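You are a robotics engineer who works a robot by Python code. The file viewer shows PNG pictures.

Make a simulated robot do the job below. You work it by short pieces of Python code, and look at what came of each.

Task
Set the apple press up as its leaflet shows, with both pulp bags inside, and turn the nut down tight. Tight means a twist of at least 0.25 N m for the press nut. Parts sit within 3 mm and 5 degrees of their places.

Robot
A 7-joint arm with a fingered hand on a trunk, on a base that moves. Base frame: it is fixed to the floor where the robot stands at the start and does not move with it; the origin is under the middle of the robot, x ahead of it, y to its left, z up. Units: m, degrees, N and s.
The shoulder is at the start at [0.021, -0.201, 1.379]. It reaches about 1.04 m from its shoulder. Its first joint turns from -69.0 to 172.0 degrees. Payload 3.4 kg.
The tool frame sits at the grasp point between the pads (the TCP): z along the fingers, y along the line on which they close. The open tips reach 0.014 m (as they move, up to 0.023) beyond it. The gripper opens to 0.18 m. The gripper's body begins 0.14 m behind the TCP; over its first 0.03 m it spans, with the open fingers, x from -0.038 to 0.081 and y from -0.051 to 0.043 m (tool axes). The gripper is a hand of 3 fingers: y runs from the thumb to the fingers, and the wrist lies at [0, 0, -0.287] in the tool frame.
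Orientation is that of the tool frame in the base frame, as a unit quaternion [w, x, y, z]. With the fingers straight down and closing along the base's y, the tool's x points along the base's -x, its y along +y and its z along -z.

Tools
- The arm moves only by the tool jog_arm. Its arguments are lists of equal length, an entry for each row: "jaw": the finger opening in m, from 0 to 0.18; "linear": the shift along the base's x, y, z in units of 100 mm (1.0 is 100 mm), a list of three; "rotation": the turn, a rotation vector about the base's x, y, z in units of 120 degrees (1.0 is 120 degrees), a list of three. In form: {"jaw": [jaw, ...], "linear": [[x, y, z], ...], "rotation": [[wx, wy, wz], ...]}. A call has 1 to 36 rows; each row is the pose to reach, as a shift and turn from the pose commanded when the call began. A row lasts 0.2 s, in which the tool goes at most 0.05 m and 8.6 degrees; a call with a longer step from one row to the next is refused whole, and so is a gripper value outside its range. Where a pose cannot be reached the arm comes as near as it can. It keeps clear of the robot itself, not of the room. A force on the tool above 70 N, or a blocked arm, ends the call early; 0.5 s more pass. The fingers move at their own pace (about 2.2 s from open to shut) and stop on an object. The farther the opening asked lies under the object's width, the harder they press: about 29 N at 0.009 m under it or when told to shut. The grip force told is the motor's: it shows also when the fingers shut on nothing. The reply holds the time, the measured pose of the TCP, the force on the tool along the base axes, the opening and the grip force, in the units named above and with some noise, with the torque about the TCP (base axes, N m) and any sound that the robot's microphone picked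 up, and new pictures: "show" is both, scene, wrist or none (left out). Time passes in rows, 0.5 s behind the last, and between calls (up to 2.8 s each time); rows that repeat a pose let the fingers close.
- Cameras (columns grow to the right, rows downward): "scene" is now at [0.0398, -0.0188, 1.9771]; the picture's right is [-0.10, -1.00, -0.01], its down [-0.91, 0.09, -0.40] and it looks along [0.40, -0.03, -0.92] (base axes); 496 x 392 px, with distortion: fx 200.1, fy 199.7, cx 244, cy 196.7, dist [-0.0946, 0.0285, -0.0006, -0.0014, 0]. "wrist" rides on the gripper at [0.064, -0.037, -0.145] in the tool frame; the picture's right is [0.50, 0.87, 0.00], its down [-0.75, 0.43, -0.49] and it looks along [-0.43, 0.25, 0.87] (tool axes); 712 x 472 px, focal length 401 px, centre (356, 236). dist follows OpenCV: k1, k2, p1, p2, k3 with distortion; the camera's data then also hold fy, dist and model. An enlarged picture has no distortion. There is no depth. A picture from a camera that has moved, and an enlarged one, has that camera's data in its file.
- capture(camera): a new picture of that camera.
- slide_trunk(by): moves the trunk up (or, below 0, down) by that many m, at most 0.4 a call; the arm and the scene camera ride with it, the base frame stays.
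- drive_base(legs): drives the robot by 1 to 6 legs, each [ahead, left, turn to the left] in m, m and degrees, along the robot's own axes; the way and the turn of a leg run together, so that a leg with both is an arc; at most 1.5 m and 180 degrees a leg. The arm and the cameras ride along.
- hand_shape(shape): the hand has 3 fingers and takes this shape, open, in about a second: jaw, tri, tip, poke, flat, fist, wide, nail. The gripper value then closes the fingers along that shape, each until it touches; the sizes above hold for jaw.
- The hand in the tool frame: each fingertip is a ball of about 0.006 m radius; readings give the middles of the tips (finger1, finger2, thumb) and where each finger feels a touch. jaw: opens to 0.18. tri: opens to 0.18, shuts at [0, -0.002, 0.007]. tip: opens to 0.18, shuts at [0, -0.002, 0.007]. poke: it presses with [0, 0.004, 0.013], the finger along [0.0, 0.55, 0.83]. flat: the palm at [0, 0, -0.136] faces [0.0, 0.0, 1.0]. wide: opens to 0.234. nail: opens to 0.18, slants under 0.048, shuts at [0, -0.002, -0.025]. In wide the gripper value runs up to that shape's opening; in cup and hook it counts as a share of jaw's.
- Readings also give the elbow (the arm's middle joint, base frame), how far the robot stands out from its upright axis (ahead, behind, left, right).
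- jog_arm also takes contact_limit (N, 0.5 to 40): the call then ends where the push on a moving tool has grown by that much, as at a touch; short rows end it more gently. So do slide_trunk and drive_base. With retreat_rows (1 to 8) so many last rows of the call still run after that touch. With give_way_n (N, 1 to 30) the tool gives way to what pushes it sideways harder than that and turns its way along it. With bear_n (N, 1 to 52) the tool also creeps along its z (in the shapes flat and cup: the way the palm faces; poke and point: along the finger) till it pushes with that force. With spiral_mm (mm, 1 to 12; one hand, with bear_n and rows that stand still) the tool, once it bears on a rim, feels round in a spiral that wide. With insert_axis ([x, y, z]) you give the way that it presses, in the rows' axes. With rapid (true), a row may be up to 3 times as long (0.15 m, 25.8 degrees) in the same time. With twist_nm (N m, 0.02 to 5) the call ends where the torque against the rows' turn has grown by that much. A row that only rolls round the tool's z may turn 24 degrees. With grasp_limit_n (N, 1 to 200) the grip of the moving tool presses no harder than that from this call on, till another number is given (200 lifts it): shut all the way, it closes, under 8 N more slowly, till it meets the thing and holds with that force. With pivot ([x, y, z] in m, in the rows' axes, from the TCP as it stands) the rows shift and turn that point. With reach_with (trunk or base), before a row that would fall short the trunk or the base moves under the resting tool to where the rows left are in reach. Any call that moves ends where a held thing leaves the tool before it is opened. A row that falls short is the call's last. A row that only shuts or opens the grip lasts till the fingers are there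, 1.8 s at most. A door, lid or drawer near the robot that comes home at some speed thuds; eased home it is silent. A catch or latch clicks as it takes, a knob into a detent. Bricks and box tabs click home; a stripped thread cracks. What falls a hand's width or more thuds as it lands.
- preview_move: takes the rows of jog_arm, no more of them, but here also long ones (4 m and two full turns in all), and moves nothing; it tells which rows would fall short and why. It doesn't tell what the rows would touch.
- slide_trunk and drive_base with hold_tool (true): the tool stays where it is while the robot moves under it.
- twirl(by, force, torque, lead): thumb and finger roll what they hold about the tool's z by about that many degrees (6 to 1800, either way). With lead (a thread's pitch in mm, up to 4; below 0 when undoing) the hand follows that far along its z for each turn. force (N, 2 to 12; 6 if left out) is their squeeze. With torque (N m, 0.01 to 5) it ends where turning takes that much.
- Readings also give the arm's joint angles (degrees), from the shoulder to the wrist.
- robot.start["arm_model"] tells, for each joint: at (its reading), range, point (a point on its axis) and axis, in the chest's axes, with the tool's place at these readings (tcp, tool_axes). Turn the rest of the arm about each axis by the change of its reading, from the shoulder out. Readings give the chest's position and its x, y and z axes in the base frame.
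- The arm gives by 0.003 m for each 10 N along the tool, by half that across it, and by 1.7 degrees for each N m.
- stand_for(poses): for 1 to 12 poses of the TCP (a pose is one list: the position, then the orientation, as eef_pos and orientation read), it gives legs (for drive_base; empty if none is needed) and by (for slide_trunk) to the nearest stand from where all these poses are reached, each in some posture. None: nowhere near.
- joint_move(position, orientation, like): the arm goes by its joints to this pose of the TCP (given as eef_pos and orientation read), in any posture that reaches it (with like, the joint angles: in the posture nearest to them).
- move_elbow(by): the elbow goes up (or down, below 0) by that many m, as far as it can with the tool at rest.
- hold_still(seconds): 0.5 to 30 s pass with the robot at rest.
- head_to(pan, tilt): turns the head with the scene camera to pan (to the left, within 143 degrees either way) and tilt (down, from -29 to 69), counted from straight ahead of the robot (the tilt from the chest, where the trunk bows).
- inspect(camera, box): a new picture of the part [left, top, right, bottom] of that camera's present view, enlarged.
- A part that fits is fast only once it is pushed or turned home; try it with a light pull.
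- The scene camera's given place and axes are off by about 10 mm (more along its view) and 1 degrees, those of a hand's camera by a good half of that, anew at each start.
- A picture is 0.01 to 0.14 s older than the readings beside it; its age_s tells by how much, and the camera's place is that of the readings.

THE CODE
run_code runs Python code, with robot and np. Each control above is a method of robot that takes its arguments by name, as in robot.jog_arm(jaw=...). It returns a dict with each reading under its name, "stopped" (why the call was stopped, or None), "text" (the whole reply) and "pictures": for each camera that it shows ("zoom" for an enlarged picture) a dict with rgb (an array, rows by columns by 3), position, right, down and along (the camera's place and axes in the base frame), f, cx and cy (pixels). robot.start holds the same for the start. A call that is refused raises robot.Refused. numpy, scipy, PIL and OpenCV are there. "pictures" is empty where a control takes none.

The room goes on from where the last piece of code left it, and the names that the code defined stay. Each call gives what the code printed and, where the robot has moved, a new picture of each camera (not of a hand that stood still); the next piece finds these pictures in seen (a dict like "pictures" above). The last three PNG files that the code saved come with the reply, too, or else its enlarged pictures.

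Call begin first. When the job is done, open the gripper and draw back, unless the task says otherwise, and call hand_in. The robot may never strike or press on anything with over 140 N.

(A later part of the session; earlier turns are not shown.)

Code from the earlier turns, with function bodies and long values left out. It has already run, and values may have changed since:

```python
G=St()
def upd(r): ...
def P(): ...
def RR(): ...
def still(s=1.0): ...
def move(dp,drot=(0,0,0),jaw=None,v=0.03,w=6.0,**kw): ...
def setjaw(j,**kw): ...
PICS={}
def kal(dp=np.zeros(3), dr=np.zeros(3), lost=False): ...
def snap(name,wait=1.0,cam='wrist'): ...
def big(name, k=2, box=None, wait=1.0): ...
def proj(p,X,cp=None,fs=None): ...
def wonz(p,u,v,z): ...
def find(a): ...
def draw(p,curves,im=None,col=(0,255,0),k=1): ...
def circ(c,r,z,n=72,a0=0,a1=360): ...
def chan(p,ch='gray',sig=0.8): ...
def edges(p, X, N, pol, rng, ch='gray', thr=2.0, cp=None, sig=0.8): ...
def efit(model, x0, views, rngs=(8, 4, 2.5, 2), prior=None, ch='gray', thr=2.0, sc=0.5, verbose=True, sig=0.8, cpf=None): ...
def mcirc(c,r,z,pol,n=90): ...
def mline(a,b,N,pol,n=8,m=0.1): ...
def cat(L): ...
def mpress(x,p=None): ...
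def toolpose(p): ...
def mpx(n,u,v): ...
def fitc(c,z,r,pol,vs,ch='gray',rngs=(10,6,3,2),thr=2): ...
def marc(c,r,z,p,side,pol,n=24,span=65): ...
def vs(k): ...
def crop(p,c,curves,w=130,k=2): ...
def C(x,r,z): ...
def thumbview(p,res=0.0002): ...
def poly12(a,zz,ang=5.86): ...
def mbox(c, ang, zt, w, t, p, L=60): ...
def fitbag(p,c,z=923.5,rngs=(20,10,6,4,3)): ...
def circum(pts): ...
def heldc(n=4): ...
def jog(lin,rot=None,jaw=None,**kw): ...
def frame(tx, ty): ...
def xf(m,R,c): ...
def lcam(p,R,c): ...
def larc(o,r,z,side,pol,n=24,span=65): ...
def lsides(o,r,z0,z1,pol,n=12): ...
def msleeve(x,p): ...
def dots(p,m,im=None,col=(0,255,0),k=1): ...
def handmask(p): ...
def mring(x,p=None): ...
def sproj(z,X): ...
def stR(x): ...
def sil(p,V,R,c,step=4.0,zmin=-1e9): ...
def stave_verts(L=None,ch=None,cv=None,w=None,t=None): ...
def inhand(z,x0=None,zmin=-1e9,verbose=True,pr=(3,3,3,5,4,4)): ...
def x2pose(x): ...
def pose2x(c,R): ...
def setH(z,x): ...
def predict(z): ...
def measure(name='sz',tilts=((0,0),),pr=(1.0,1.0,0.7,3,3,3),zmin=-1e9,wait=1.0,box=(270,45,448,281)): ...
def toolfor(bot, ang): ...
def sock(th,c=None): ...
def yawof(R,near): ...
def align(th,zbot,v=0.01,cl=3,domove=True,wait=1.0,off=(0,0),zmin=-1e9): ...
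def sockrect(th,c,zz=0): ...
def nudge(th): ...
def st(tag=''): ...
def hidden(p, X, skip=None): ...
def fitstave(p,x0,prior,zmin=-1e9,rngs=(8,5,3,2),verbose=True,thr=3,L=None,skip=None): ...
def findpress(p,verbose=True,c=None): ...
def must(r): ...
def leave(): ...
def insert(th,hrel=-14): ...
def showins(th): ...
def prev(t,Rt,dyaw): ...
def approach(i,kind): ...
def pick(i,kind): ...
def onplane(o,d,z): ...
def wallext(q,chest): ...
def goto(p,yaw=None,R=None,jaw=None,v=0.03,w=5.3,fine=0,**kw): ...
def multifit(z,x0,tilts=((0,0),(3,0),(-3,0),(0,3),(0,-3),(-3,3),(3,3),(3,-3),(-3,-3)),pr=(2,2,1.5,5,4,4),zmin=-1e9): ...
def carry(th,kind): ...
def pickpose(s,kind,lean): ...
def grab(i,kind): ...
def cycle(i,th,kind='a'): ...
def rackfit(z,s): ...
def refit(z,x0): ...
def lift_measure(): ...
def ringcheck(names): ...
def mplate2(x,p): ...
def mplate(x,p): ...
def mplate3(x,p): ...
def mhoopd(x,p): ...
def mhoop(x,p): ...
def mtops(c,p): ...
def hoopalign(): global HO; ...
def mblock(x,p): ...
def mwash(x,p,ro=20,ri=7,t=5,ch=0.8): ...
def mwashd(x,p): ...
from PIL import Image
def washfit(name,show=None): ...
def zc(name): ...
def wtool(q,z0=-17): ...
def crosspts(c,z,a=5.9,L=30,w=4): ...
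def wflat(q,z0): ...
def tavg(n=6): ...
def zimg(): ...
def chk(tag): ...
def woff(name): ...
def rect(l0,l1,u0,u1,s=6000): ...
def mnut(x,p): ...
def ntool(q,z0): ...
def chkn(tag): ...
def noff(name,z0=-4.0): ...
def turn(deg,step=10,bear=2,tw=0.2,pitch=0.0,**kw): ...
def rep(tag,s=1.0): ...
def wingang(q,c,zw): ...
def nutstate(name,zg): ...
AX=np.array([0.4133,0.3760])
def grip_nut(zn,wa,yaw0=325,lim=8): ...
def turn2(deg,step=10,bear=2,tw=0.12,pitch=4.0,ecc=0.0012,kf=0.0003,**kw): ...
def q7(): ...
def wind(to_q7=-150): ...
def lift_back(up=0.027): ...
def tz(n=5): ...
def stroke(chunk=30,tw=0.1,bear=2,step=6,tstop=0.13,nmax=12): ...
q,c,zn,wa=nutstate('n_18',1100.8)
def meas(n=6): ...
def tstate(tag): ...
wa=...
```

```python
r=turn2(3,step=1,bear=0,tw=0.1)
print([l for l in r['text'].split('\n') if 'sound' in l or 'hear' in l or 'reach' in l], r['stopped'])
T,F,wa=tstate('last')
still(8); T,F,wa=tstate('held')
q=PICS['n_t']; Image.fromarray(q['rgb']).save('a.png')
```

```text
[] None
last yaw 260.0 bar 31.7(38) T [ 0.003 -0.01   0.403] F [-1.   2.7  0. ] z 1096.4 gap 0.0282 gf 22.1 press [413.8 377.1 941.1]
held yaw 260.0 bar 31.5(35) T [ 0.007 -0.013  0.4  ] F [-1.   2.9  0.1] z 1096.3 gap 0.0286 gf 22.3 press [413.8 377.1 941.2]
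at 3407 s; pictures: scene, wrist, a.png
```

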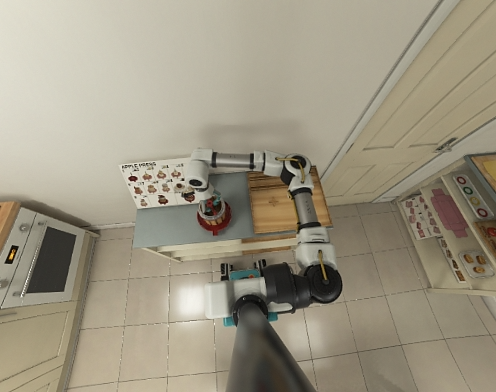

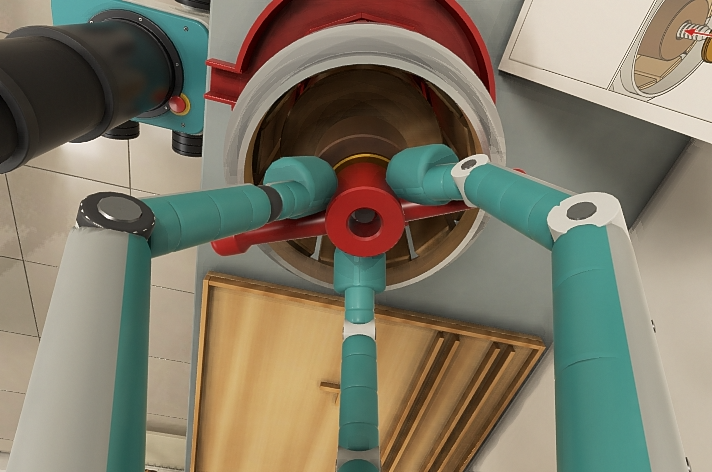

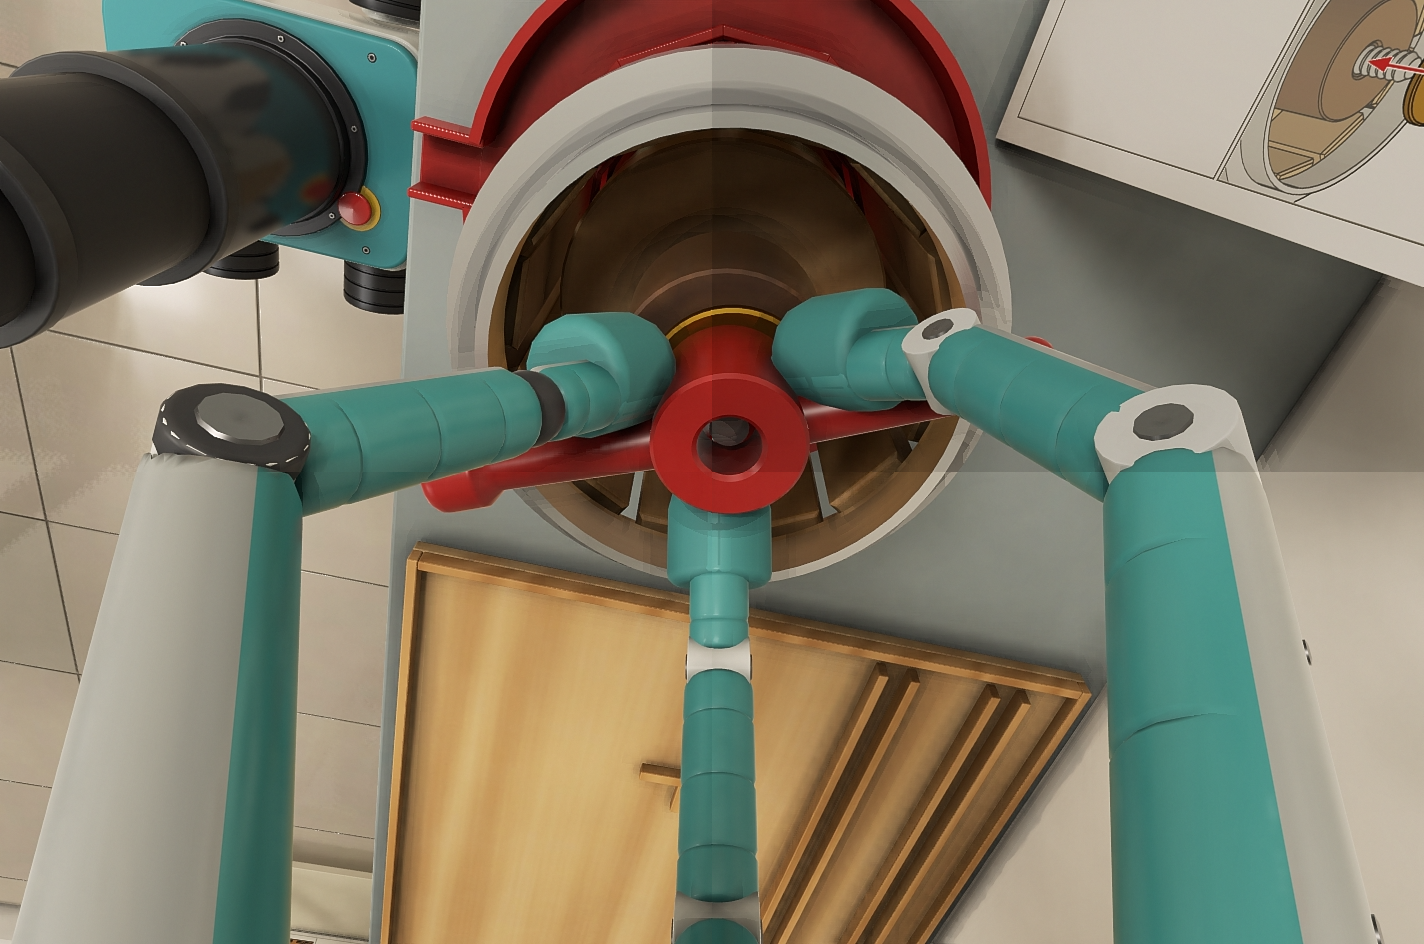

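```python
q=PICS['n_t']; print('spout',[np.round(wonz(q,u,v,0.93)*1000,1) for u,v in((413,124),(410,190))])
r=jog([[0,0,0]]*3,[[0,0,0.7],[0,0,1.4],[0,0,2]]); T,F=meas(3); print(np.round(T,3),np.round(F,1))
r=setjaw(0.04); still(0.5); st('40')
r=jog([[0,0,0]]*4,[[0,0,2.3*(i+1)] for i in range(4)]); still(0.5); st('eased')
r=setjaw(0.058); still(0.5); st('58')
r=goto([AX[0],AX[1],1.128],R=RR(),v=0.005,contact_limit=3); still(0.5); st('up')
setjaw(0.09); goto([AX[0],AX[1],1.135],yaw=265,v=0.005); still(1.0)
q,c,zn,wa=nutstate('n_19',1100); Image.fromarray(q['rgb']).save('a.png')
```

```text
spout [array([294.5, 376.2, 930. ]), array([297.1, 352.8, 930. ])]
[-0.027  0.013  0.34 ] [-0.5  0.6  0.1]
40 p [0.4113 0.377  1.0963] yaw 261.4 tilt [-0.3 -0.2] F [-0.38, 0.76, -0.62] Tz 0.0 gap 0.0396 gf 0.0 q [88, 7, -89, 88, -93, 91, -84] touch [1, 0, 0]
eased p [0.4114 0.3761 1.0957] yaw 270.3 tilt [ 0.1 -0.1] F [-0.21, 0.15, -0.01] Tz 0.01 gap 0.0391 gf 0.1 q [88, 7, -89, 89, -93, 91, -93]  
58 p [0.4114 0.3762 1.0957] yaw 270.3 tilt [ 0.1 -0.1] F [-0.02, 0.13, 0.34] Tz 0.0 gap 0.0564 gf 0.1 q [88, 7, -89, 89, -93, 91, -93]  
up p [0.413  0.3754 1.1276] yaw 269.8 tilt [ 0.1 -0.1] F [0.16, 0.32, 0.43] Tz -0.02 gap 0.0564 gf 0.1 q [90, 7, -87, 89, -90, 93, -93]  
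press [413.6 376.1 941.6] nut free [ 413.2  377.7 1103.8   -0.4    1.1] 100 top z on axis 1100.0 wing [31.3 76. ]
at 3422 s; pictures: scene, wrist, a.png
```

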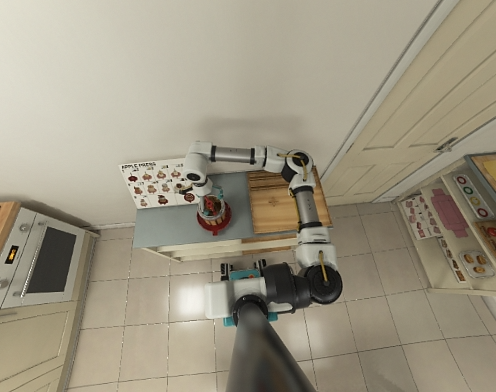

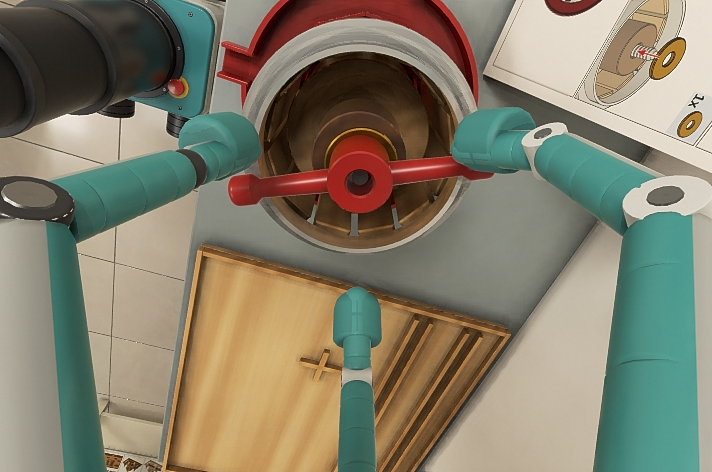

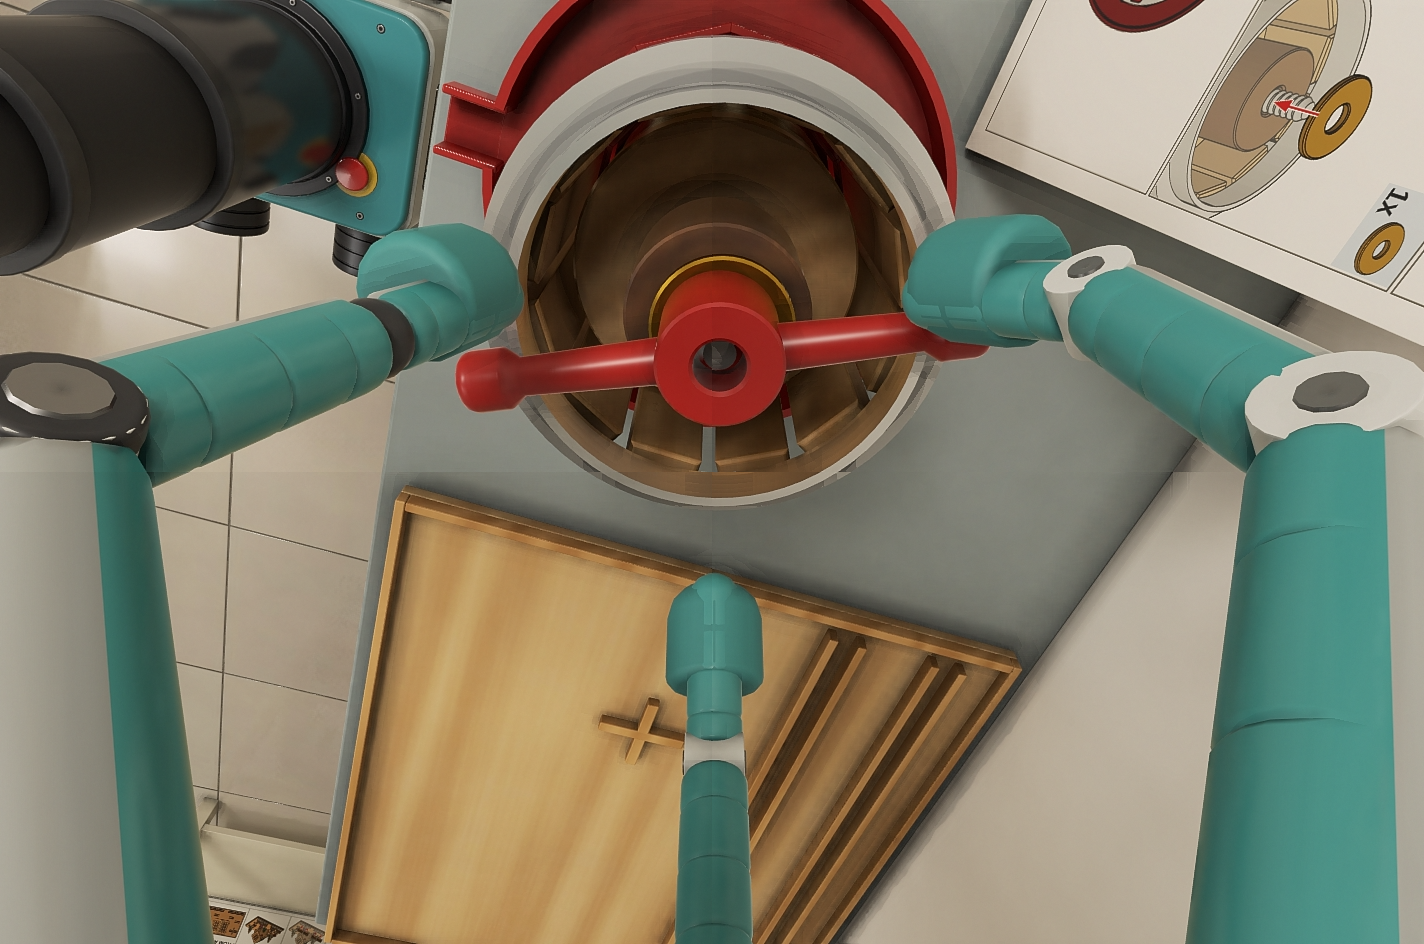

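```python
must(goto([AX[0],AX[1],1.17],yaw=265,v=0.01))
must(goto([0.44,0.20,1.17],yaw=165,v=0.02))
must(goto([0.44,0.19,1.15],yaw=85,v=0.02))
must(move([0,0,0],(30,0,0),w=4))
must(move([0,0,-0.10],v=0.01,contact_limit=4)); still(1.5); st('side')
q=snap('fin1',0.5); Image.fromarray(q['rgb']).save('a.png')
u,v=np.ravel(proj(q,np.array([0.4133,0.3768,1.075]))); print(u,v)
b=[int(max(0,u-105)),int(max(0,v-70)),int(min(712,u+105)),int(min(472,v+70))]
z=robot.inspect(camera='wrist',box=b)['pictures']['zoom']; Image.fromarray(z['rgb']).resize((1424,944),Image.LANCZOS).rotate(180).save('b.png')
```

```text
side p [0.4394 0.1889 1.051 ] yaw 85.6 tilt [-0.4 28.7] F [-0.12, 0.14, 0.03] Tz 0.0 gap 0.0896 gf 0.0 q [72, 56, -84, 112, -87, 60, 62]  
293.69215062492714 367.6392132069793
at 3444 s; pictures: scene, wrist, a.png, b.png
```

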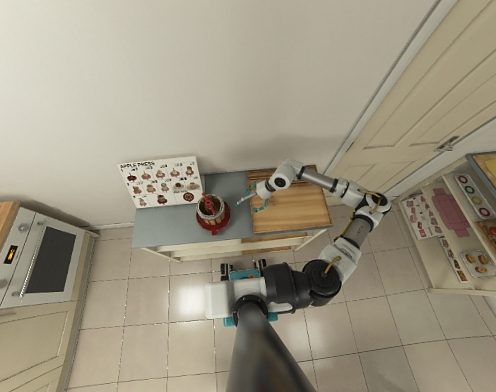

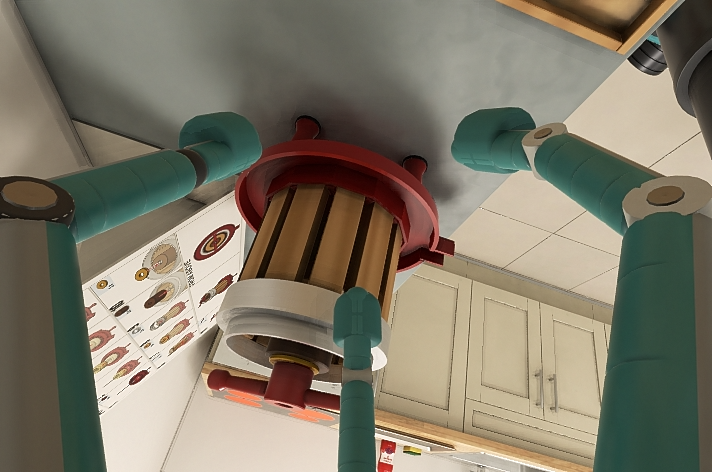

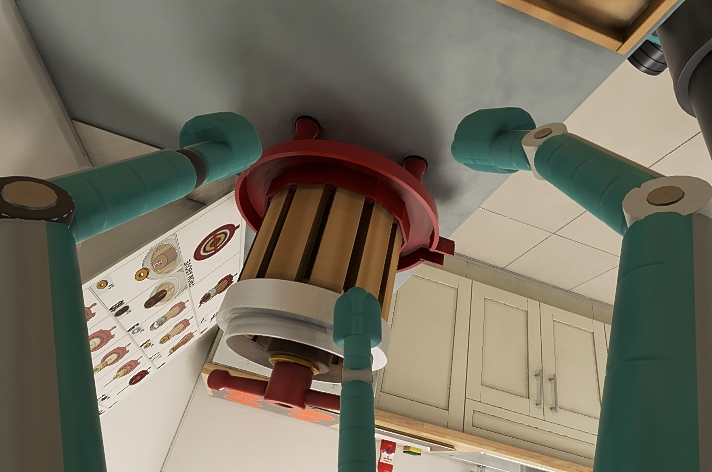

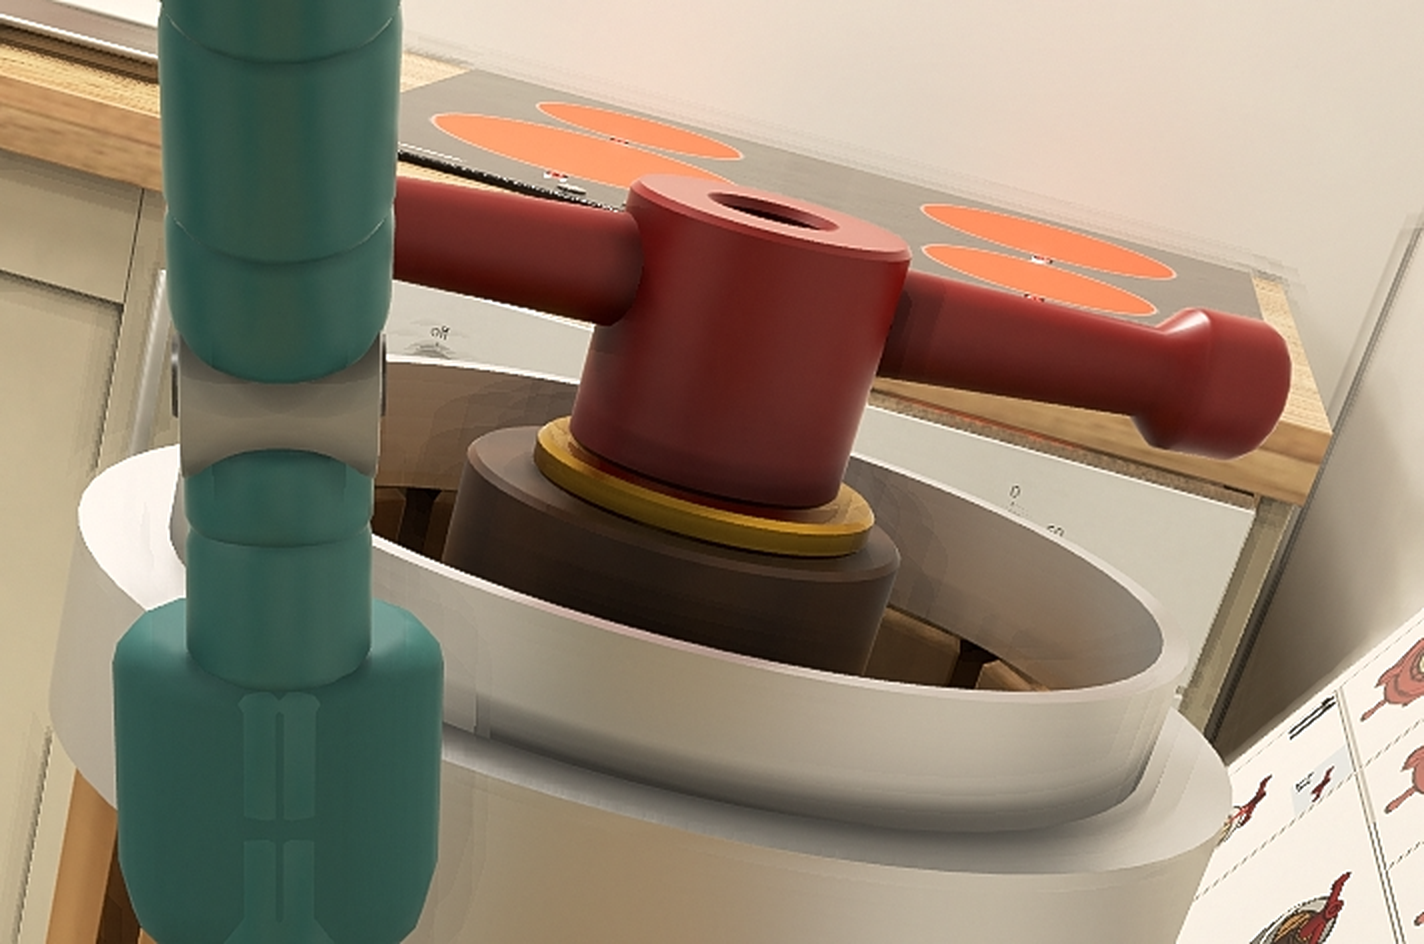

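```python
must(move([0,-0.03,0.12],v=0.015))
must(goto([0.44,0.05,1.20],yaw=110,v=0.02,w=4)); setjaw(0.14); still(3); st('clear')
z=robot.inspect(camera='scene',box=[110,150,340,260])['pictures']['zoom']; Image.fromarray(z['rgb']).resize((z['rgb'].shape[1]*3,z['rgb'].shape[0]*3),Image.LANCZOS).save('a.png')
```

```text
clear p [0.4406 0.0521 1.2009] yaw 109.8 tilt [0.2 0.3] F [-0.01, 0.08, -0.08] Tz 0.01 gap 0.1416 gf 0.1 q [92, 55, -79, 113, -84, 101, 44]
at 3455 s; pictures: scene, wrist, a.png
```

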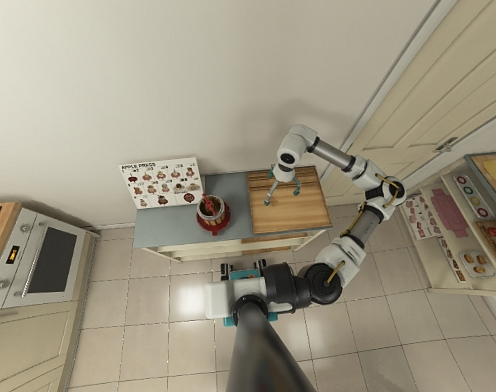

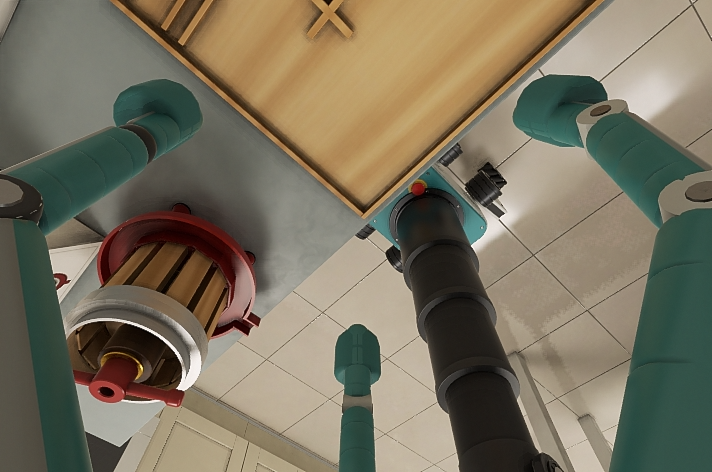

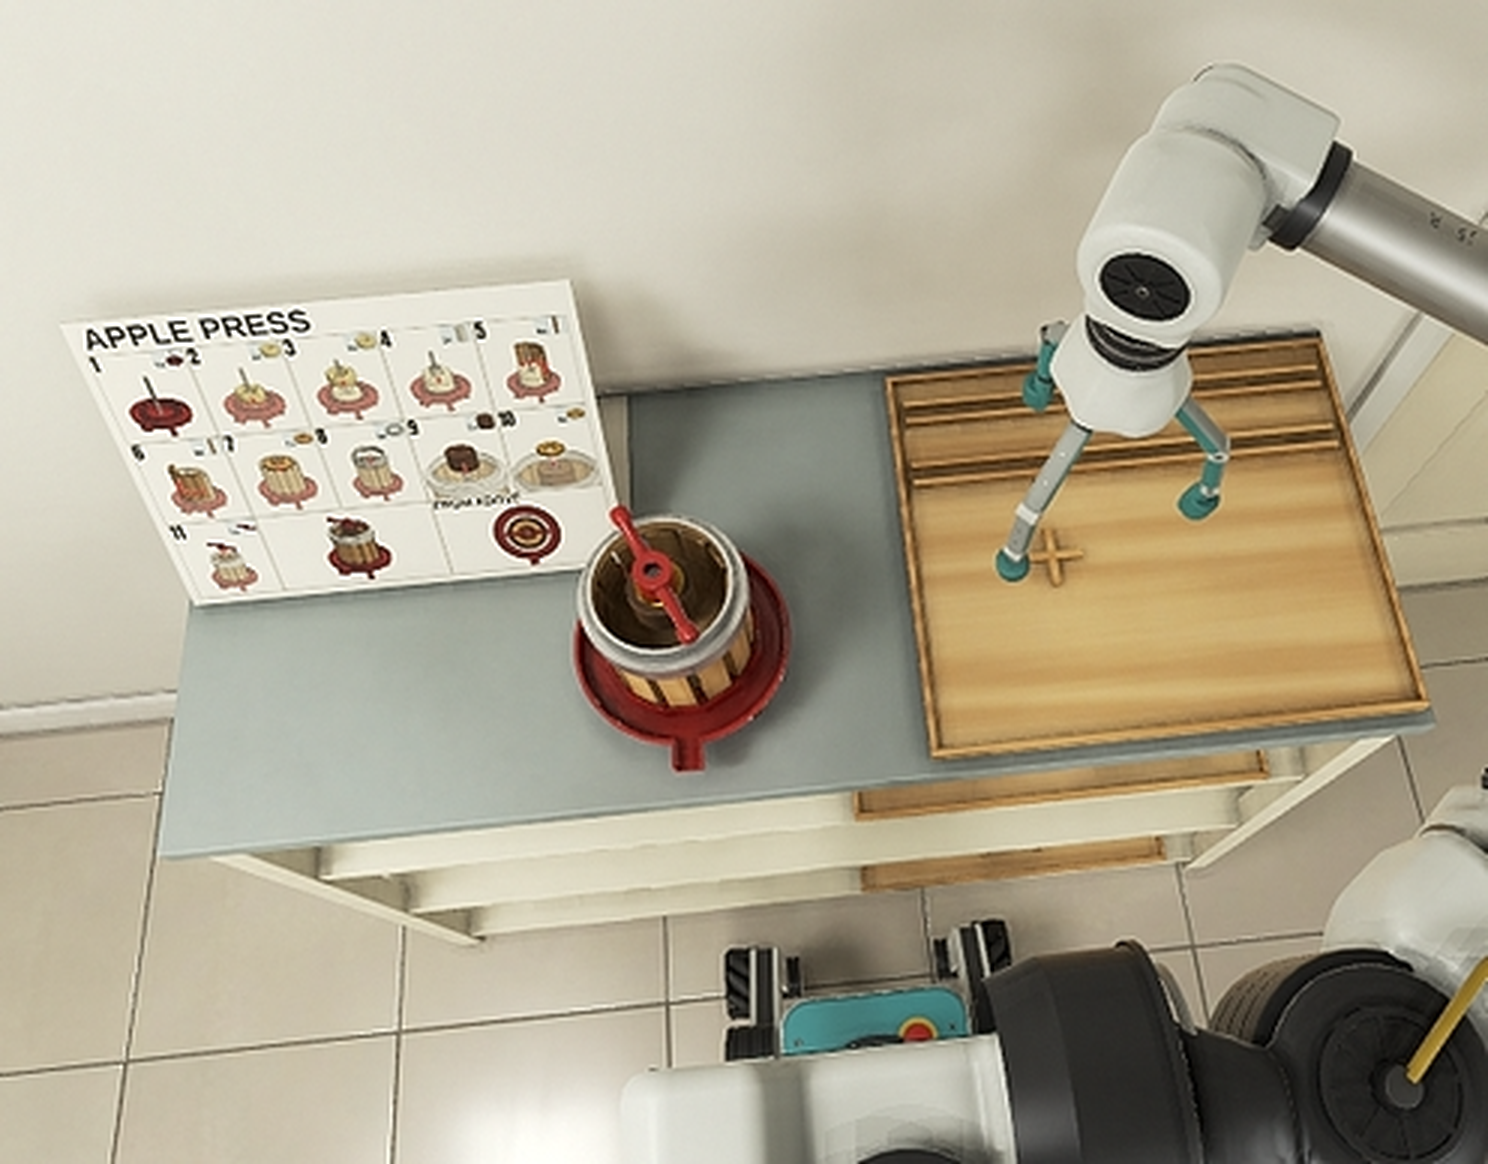

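Request:
hand_in()

```text
Handed in.
```

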